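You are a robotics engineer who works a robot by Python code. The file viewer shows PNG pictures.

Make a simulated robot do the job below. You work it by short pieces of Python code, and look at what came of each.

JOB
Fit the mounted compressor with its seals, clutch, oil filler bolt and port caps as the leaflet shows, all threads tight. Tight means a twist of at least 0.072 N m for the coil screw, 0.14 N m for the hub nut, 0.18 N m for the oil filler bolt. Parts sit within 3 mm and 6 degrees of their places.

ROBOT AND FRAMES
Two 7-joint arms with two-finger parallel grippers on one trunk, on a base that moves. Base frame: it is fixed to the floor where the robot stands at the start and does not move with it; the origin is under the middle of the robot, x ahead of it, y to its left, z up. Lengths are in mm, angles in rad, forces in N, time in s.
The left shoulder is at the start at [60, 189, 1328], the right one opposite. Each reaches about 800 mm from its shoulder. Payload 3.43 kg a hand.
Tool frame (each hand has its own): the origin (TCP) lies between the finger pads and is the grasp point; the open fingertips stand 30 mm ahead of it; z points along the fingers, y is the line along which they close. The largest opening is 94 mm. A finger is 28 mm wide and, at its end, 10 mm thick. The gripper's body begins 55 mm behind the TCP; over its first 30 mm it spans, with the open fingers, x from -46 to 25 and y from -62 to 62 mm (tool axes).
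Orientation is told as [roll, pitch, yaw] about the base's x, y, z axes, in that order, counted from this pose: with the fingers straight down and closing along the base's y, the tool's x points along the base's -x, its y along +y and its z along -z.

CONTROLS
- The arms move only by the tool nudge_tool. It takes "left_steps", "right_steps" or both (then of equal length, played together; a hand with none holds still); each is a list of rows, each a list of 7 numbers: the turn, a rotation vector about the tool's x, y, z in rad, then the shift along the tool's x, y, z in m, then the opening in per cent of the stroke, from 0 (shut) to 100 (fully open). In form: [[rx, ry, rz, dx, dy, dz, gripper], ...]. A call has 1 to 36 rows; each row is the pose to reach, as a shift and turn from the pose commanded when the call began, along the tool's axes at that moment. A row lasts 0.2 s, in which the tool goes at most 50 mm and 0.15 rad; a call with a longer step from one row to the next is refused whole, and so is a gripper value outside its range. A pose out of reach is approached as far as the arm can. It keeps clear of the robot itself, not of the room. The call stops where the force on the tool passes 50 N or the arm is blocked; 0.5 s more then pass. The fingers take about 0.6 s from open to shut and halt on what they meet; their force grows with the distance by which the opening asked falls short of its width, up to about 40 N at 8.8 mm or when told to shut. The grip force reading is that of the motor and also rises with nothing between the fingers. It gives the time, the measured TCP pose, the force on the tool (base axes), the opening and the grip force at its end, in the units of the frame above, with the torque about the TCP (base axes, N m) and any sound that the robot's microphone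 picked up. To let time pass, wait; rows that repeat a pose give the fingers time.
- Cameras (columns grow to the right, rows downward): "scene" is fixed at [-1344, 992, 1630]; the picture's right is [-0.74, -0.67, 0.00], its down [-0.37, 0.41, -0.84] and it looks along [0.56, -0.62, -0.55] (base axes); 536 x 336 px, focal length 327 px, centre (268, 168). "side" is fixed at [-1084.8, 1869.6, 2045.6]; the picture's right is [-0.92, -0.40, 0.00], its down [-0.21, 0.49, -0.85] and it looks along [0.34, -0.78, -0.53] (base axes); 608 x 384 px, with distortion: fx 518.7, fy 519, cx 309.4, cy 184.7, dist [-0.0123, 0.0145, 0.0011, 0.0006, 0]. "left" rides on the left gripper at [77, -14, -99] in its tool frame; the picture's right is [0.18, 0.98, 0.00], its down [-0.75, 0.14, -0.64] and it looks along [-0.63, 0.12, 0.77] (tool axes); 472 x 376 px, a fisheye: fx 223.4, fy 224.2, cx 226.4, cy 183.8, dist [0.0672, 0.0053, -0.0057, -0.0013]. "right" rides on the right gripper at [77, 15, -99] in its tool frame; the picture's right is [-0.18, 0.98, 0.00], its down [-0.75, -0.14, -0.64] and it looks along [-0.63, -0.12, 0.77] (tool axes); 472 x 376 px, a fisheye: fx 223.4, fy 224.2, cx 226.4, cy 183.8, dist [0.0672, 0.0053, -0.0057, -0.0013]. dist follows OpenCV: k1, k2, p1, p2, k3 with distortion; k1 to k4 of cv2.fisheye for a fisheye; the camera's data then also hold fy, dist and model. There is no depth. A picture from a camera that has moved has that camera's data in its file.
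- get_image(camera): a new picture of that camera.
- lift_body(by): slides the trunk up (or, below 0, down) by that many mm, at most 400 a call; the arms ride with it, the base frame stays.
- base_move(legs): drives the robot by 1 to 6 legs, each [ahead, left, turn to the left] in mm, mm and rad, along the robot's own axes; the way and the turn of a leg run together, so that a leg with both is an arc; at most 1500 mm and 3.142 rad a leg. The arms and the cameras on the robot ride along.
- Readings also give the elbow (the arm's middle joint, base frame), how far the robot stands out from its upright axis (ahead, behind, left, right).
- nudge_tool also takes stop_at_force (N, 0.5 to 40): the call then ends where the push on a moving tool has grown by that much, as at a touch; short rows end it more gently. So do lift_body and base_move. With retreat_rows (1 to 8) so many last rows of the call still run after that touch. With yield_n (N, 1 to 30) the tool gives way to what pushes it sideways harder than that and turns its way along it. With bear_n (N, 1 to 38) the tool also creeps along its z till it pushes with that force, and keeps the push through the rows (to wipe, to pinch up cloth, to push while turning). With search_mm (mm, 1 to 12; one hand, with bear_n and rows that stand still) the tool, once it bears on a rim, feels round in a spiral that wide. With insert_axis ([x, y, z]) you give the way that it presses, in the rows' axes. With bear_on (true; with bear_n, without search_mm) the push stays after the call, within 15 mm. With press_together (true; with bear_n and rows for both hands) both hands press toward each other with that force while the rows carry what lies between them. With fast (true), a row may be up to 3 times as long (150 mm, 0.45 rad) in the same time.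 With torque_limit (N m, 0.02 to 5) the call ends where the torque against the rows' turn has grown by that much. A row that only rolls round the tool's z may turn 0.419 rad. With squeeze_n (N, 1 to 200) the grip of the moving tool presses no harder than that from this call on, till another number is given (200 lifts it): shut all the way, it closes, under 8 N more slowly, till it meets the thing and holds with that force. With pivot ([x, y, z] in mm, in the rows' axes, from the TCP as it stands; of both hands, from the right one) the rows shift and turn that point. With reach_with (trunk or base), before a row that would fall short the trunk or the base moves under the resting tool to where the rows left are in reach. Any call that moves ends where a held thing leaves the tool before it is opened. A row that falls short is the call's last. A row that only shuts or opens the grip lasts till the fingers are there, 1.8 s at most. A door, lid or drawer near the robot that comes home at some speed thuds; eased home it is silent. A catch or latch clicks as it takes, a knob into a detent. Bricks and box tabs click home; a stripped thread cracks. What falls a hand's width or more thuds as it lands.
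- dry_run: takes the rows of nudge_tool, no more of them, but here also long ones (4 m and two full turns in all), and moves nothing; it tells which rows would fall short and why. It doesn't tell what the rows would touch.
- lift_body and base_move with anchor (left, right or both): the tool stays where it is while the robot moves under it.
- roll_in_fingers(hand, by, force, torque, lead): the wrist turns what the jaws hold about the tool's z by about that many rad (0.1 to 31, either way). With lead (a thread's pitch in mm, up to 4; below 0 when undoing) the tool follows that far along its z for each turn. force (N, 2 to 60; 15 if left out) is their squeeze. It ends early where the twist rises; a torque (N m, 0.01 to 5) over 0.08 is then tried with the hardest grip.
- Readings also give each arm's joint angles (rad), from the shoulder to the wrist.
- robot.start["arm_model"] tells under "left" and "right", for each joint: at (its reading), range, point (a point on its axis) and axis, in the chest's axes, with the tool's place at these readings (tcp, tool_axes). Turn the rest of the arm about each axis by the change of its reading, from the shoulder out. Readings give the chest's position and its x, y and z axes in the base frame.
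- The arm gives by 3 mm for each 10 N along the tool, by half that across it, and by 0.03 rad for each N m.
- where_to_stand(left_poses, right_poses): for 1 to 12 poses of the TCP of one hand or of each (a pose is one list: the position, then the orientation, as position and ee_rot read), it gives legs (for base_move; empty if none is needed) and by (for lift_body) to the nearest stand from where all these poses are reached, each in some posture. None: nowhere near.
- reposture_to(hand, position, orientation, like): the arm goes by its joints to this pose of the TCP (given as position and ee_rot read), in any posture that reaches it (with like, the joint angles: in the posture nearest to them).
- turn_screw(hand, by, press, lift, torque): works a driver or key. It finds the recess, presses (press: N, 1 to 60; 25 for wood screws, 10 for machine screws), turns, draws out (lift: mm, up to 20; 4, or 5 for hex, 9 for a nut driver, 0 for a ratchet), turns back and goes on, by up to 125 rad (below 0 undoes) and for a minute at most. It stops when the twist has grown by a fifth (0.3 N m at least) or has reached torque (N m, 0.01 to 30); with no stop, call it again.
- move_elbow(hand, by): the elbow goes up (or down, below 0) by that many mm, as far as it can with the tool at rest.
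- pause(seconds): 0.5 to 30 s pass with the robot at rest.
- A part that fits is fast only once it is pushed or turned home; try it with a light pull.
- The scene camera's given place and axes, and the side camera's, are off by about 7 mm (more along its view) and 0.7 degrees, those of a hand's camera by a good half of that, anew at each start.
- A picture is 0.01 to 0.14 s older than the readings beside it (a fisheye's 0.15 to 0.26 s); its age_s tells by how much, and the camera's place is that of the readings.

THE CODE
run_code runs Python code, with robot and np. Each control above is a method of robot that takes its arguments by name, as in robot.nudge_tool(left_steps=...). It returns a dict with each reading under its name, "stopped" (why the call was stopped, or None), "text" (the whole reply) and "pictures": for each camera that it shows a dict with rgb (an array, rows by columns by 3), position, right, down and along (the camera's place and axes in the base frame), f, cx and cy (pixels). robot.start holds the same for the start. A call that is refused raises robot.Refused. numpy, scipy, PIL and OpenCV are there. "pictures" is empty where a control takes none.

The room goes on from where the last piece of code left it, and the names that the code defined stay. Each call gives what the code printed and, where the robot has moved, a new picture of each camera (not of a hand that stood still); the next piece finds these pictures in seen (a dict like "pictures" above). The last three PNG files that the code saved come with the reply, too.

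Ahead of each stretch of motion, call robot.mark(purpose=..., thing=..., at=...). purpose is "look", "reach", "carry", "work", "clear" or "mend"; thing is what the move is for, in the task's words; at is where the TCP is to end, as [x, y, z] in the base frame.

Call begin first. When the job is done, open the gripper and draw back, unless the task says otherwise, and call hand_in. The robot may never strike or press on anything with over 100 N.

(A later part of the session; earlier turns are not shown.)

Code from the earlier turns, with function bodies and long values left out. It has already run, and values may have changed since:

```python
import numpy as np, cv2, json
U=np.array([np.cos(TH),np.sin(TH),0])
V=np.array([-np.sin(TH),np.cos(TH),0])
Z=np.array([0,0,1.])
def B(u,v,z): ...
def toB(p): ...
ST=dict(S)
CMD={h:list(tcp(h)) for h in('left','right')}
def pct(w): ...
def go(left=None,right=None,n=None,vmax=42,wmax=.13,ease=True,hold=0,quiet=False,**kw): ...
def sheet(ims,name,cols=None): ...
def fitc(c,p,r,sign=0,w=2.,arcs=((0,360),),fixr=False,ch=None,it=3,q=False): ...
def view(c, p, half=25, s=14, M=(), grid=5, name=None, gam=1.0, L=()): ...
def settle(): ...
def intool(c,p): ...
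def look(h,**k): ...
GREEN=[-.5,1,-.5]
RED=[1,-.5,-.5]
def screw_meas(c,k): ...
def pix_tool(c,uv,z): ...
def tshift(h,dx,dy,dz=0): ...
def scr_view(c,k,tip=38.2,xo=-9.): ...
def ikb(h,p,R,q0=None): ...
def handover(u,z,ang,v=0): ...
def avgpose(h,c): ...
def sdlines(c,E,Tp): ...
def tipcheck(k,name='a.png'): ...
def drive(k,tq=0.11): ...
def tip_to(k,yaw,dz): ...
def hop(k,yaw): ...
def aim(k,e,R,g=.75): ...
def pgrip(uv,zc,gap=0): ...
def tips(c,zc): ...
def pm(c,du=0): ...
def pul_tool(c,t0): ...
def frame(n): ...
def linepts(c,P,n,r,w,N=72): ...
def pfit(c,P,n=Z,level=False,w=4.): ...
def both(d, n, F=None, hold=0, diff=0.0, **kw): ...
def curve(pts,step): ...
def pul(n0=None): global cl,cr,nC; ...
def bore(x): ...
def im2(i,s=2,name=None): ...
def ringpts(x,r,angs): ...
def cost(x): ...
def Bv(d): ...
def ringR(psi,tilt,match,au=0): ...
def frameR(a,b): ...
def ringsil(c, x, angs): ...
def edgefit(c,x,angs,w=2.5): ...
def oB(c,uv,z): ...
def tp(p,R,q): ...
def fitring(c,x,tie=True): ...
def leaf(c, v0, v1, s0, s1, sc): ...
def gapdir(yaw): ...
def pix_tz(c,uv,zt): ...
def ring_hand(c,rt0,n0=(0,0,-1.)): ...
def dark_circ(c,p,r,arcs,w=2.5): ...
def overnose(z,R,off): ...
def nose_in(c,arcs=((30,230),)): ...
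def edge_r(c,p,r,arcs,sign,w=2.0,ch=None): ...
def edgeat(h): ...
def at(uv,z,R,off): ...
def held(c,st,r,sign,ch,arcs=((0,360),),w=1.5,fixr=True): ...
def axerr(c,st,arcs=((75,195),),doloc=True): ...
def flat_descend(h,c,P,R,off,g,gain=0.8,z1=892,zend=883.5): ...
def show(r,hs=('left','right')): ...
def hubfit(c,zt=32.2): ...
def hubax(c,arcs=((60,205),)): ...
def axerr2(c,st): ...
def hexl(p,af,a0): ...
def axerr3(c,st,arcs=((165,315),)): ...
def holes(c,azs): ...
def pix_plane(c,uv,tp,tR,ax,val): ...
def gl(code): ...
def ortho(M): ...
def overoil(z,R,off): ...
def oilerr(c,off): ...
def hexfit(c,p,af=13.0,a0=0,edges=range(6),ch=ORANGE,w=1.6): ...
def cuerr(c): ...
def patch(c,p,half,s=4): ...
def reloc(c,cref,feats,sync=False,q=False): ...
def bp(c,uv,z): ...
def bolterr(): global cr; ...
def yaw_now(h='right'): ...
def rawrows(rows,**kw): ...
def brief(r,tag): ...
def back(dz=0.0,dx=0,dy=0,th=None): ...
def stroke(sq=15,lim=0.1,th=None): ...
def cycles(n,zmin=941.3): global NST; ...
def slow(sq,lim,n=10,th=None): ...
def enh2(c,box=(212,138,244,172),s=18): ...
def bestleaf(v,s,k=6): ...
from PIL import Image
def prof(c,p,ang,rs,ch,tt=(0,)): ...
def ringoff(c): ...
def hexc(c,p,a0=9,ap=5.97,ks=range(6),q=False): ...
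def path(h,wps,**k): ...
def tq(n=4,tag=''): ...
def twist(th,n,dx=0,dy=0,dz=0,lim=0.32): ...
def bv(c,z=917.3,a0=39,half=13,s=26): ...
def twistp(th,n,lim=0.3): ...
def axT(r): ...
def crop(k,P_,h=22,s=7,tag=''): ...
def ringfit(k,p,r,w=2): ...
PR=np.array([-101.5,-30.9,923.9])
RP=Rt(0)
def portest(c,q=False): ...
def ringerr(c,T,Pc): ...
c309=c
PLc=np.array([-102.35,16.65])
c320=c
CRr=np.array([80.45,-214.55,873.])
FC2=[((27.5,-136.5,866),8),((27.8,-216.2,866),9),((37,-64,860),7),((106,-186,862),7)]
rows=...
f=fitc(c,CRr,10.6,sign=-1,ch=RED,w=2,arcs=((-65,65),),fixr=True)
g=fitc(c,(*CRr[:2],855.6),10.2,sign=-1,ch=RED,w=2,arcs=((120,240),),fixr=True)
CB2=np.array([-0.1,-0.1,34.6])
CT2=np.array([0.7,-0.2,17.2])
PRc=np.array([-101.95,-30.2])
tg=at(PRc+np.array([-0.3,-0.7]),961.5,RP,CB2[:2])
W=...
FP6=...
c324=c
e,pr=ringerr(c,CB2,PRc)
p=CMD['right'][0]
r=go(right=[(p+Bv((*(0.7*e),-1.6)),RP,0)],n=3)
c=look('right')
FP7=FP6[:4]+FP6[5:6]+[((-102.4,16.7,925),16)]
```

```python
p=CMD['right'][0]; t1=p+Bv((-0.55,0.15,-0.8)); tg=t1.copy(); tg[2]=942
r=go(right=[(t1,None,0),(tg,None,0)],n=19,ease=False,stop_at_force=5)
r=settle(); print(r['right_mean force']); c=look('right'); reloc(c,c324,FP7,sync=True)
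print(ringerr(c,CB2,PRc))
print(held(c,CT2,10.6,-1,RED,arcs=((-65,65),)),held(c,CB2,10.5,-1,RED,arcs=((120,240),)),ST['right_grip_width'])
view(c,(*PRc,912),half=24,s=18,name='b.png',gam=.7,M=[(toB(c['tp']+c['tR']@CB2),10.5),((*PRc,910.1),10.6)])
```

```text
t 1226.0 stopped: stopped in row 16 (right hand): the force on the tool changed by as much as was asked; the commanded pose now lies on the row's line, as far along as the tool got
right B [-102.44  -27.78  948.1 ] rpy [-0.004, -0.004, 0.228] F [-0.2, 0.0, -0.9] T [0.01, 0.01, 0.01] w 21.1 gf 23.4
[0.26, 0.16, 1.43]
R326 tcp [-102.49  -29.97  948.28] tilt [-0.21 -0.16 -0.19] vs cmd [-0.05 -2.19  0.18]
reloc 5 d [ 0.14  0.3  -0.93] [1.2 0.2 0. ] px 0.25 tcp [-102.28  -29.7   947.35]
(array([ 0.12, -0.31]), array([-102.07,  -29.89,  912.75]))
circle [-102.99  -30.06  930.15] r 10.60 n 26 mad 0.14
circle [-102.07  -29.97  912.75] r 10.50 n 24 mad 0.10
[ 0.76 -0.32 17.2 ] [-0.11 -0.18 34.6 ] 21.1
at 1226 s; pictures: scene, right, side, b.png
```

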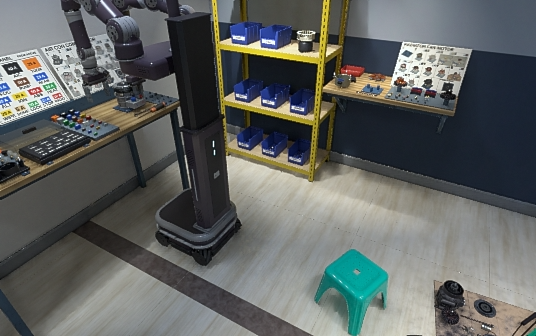

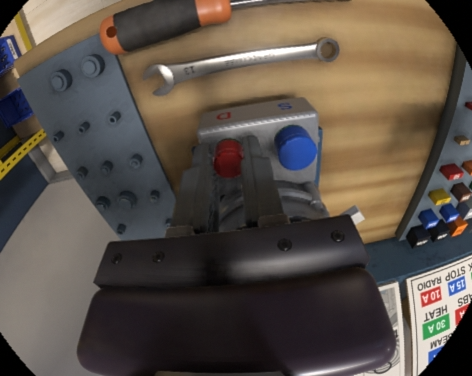

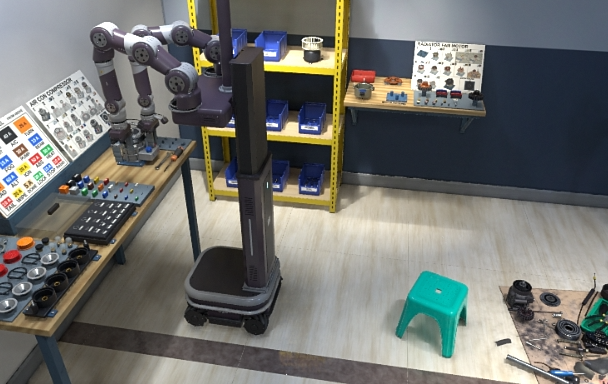

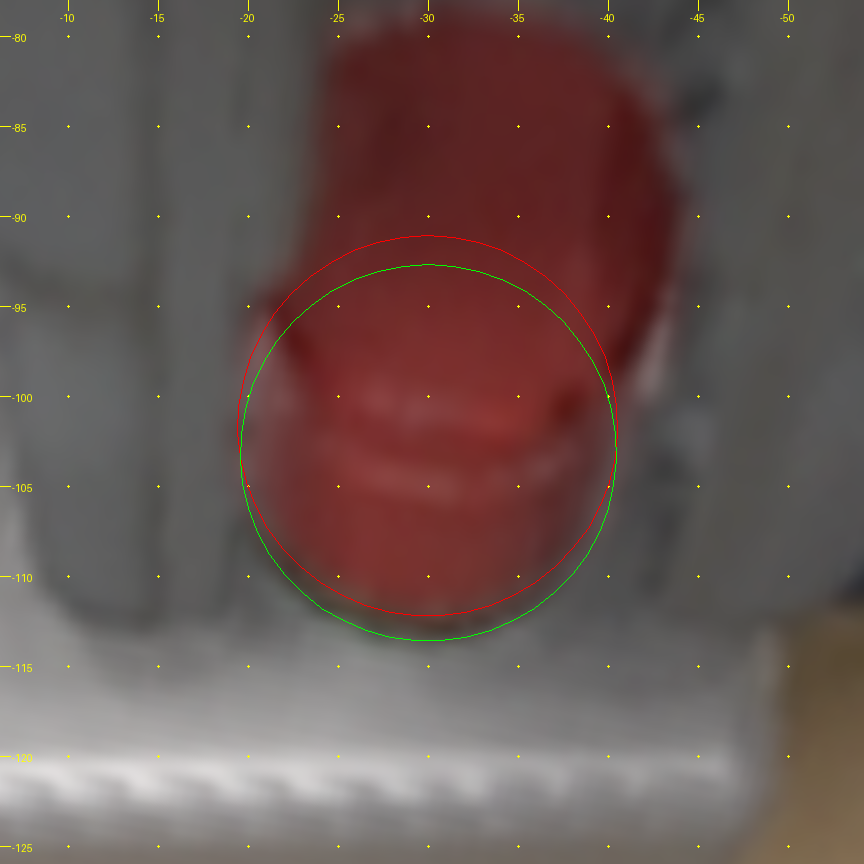

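```python
robot.mark(purpose='work',thing='red port cap',at=list(map(float,B(-102,-30,946))))
hd=lambda r:[l for l in r['text'].split('\n') if 'heard' in l]
r=rawrows([[0,0,0,0,0,0.0011*j,0] for j in range(1,6)]+[[0,0,0,0,0,0.0055,0]]*2); brief(r,'press'); print(r.get('right_mean force'),hd(r)); H=hd(r)
if not H and not r['stopped']:
    r=rawrows([[0,0,0,0,0,0.001*j,0] for j in (1,2)]+[[0,0,0,0,0,0.002,0]]*2); brief(r,'press'); print(r.get('right_mean force'),hd(r)); H=hd(r)
c=look('right',sync=False); reloc(c,c324,FP7); print(ringerr(c,CB2,PRc))
if H:
    d=(r['right_mean force'][2]+5.5)/3.3/1000
    r=rawrows([[0,0,0,0,0,-d/2,0]]+[[0,0,0,0,0,-d,0]]*3); brief(r,'pull'); print(r.get('right_mean force'),hd(r))
    c=look('right',sync=False); reloc(c,c324,FP7); print(ringerr(c,CB2,PRc))
print(held(c,CT2,10.6,-1,RED,arcs=((-65,65),)),held(c,CB2,10.5,-1,RED,arcs=((120,240),)),ST['right_grip_width'])
```

```text
press t 1227.9 p [-101.8  -29.5  947.2] yaw -0.2 F [0.2, -1.0, 12.2] Tz -0.01 w 21.1 gf 23.9  
[1.16, -1.27, 11.66] ['heard: snap']
R327 tcp [-101.22  -29.7   945.8 ] tilt [-0.09 -0.06 -0.2 ] vs cmd [ 0.59 -0.23 -1.4 ]
reloc 5 d [-0.69 -0.39  0.4 ] [ 0.  -0.2  0.7] px 0.94 tcp [-101.98  -29.91  946.21]
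(array([-0.11, -0.13]), array([-101.84,  -30.07,  911.61]))
pull t 1228.8 p [-101.8  -29.5  947.2] yaw -0.2 F [0.9, 1.6, -3.7] Tz 0.04 w 21.1 gf 24.0  
[2.09, 0.37, -3.06] []
R328 tcp [-101.29  -29.71  945.73] tilt [-0.11 -0.07 -0.2 ] vs cmd [ 0.52 -0.24 -1.47]
reloc 5 d [-0.71 -0.4   0.63] [0.3 0.6 0.9] px 0.87 tcp [-102.07  -29.94  946.35]
(array([-0.01, -0.11]), array([-101.94,  -30.09,  911.75]))
circle [-102.8   -30.18  929.15] r 10.60 n 26 mad 0.20
circle [-101.86  -30.    911.75] r 10.50 n 24 mad 0.06
[ 0.74 -0.21 17.2 ] [-0.18 -0.   34.6 ] 21.1
at 1229 s; pictures: scene, side
```

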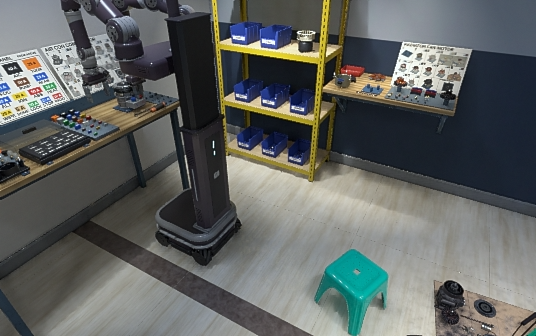

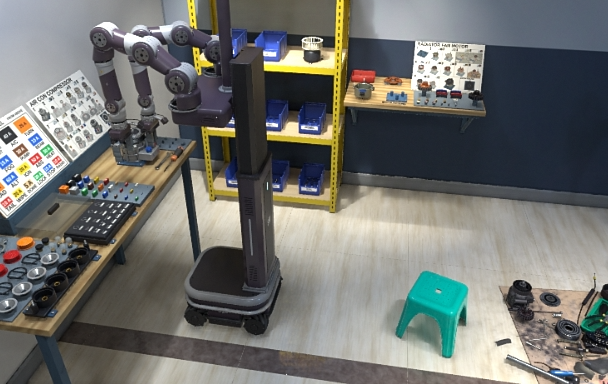

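```python
tg=B(-70,-185,1035)
robot.mark(purpose='clear',thing='red port cap',at=list(map(float,tg)))
r=rawrows([[0,0,0,0,0,0.0006,pct(28)]]); brief(r,'open')
p=CMD['right'][0]
W=[(p+Z*14,RP,pct(28)),(p+Z*32-U*4-V*4,RP,pct(29)),(B(-112,-90,1012),RP,pct(55)),(tg,RP,100)]
r=go(right=W,n=11,squeeze_n=200)
settle(); c=look('right',n=5); im2(-1,2,'a.png'); cl=look('left',n=5,sync=False); im2(-1,2,'b.png')
```

```text
open t 1229.8 p [-102.2  -29.6  947.6] yaw -0.2 F [-0.2, -0.8, 0.3] Tz 0.05 w 27.9 gf 0.0  
right meas-target [-1.22 -1.11 -1.9 ]
t 1232.4 stopped: None
right B [ -71.22 -186.11 1033.1 ] rpy [0.001, -0.001, 0.234] F [-0.4, -0.5, 0.4] T [-0.02, 0.0, -0.02] w 93.9 gf 0.1
R329 tcp [ -70.27 -186.27 1032.62] tilt [0.02 0.06 0.16] vs cmd [-0.27 -1.27 -2.38]
L330 tcp [-100.25  212.68 1022.06] tilt [-0.01 -0.05 -0.02] vs cmd [-0.25 -2.32  0.06]
at 1233 s; pictures: scene, right, side, a.png, b.png
```

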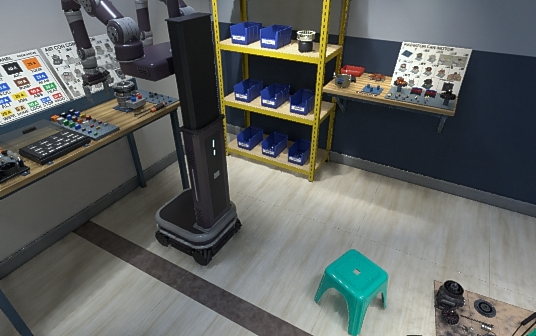

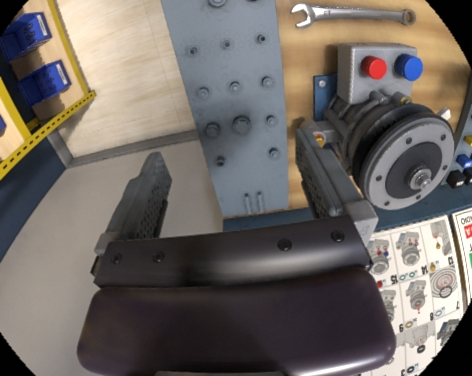

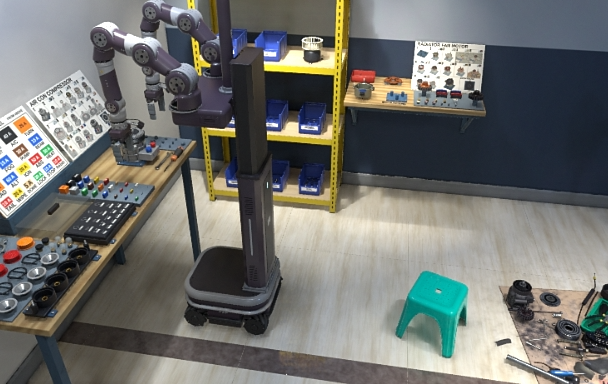

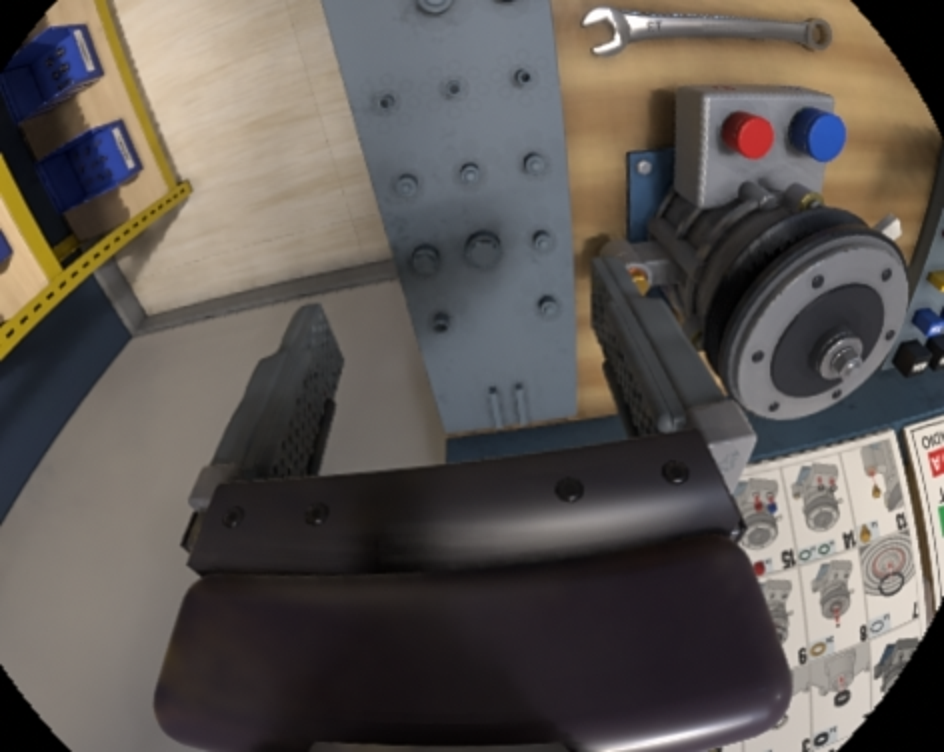

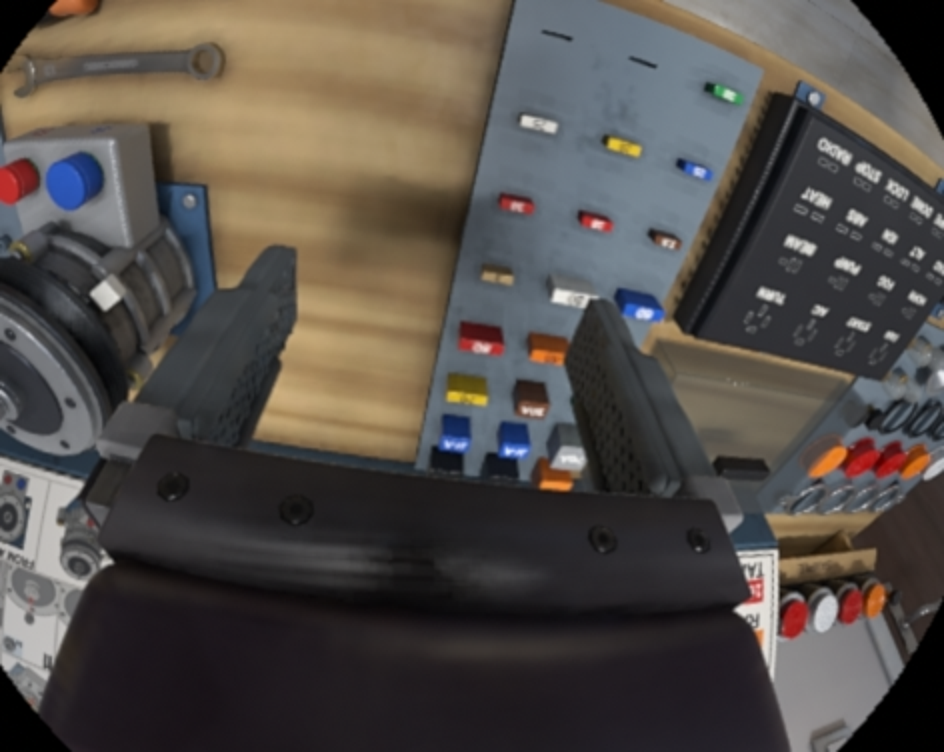

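```python
sheet([enh2(c,box=(335,35,455,215),s=5),enh2(cl,box=(0,55,120,235),s=5)],'a.png')
s0=robot.start['pictures']['side']['rgb']; s1=robot.get_image(camera='side')['pictures']['side']['rgb']
sheet([Image.fromarray(x[110:340,0:210]).resize((735,805),Image.BICUBIC) for x in (s0,s1)],'b.png')
view(c,(-102,-8,928),half=45,s=9,name='c.png',M=[((*PLc,928),13),((*PRc,928),10.6)])
```

```text
at 1233 s; pictures: a.png, b.png, c.png
```

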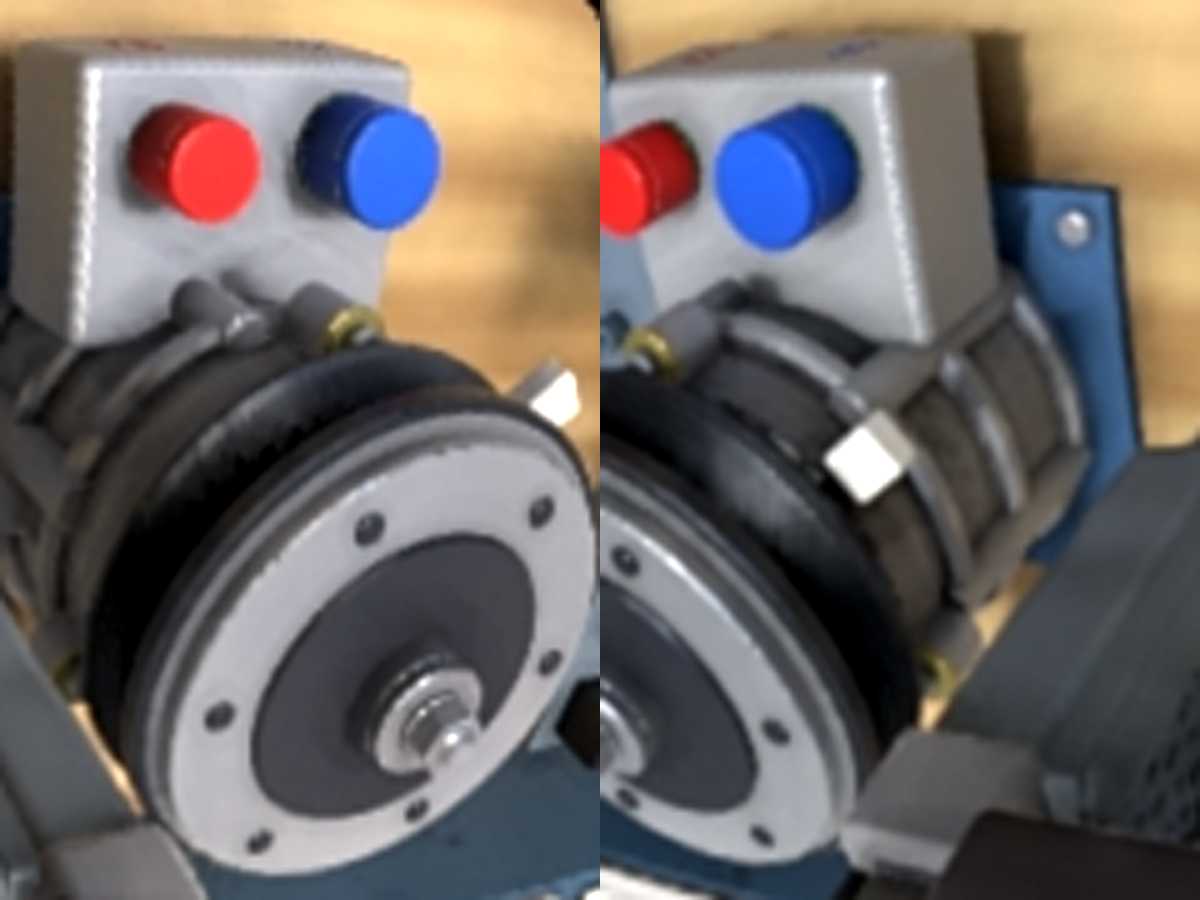

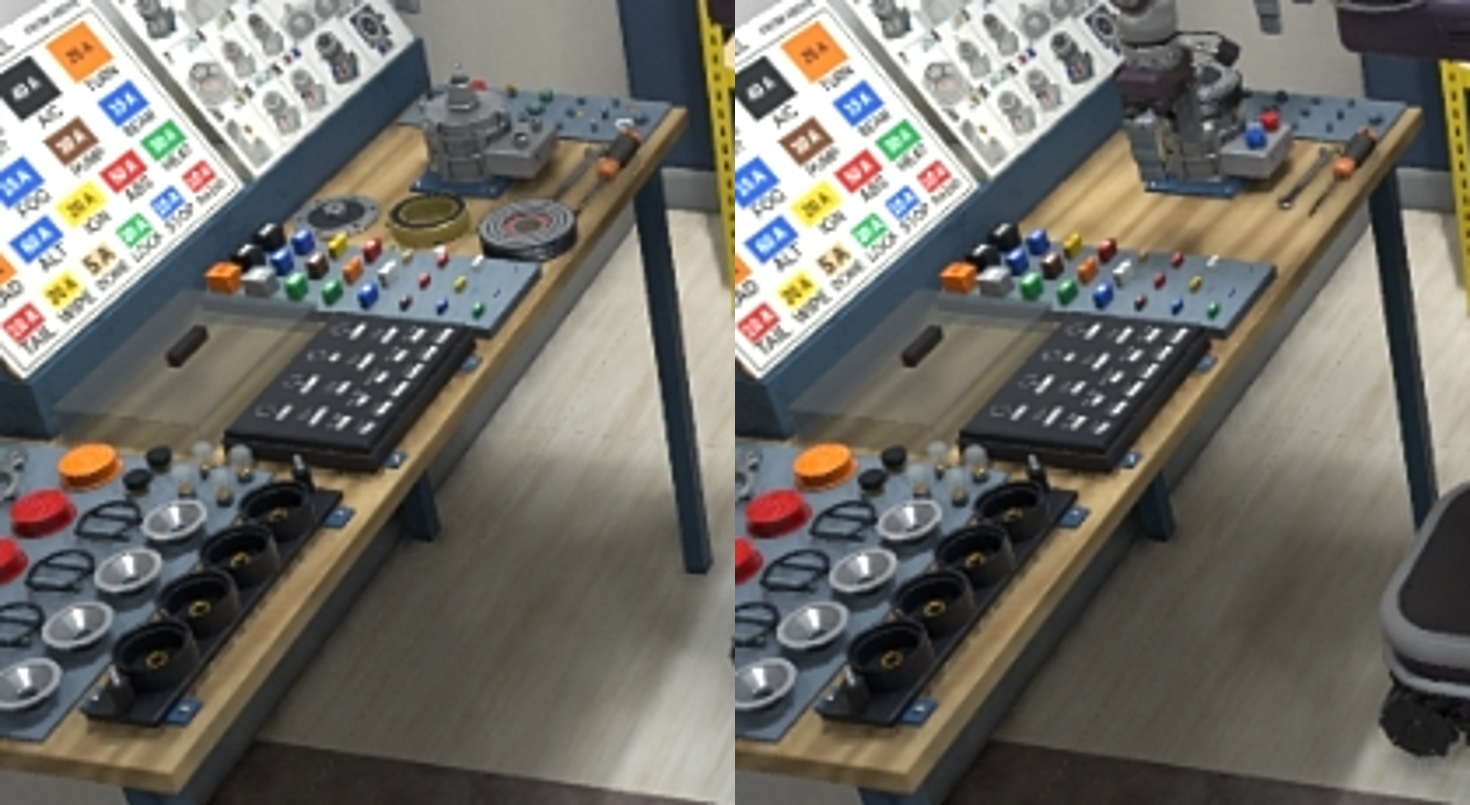

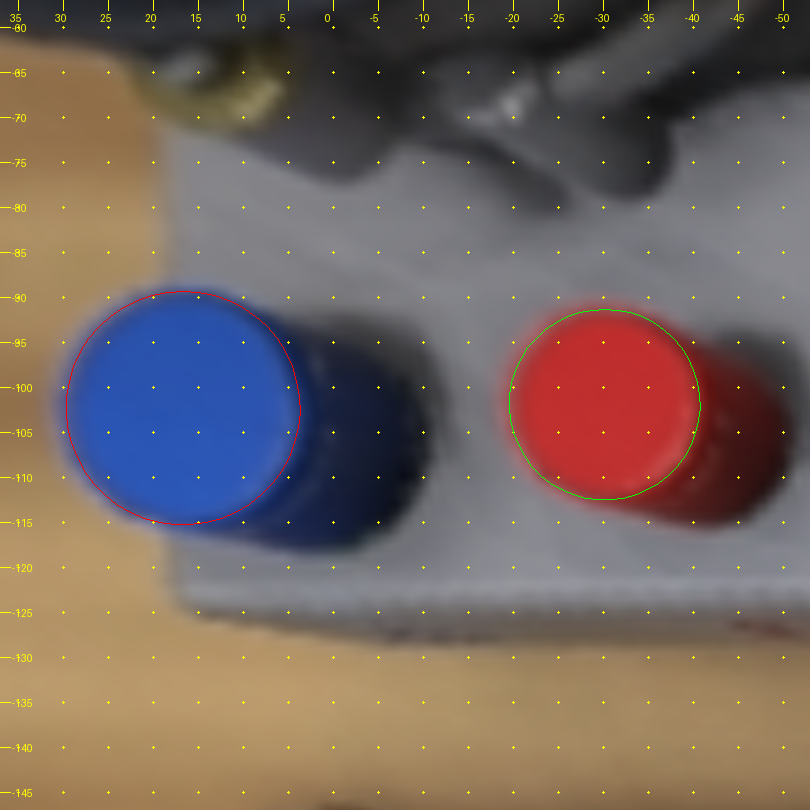

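Request:
hand_in()

```text
Handed in.
```

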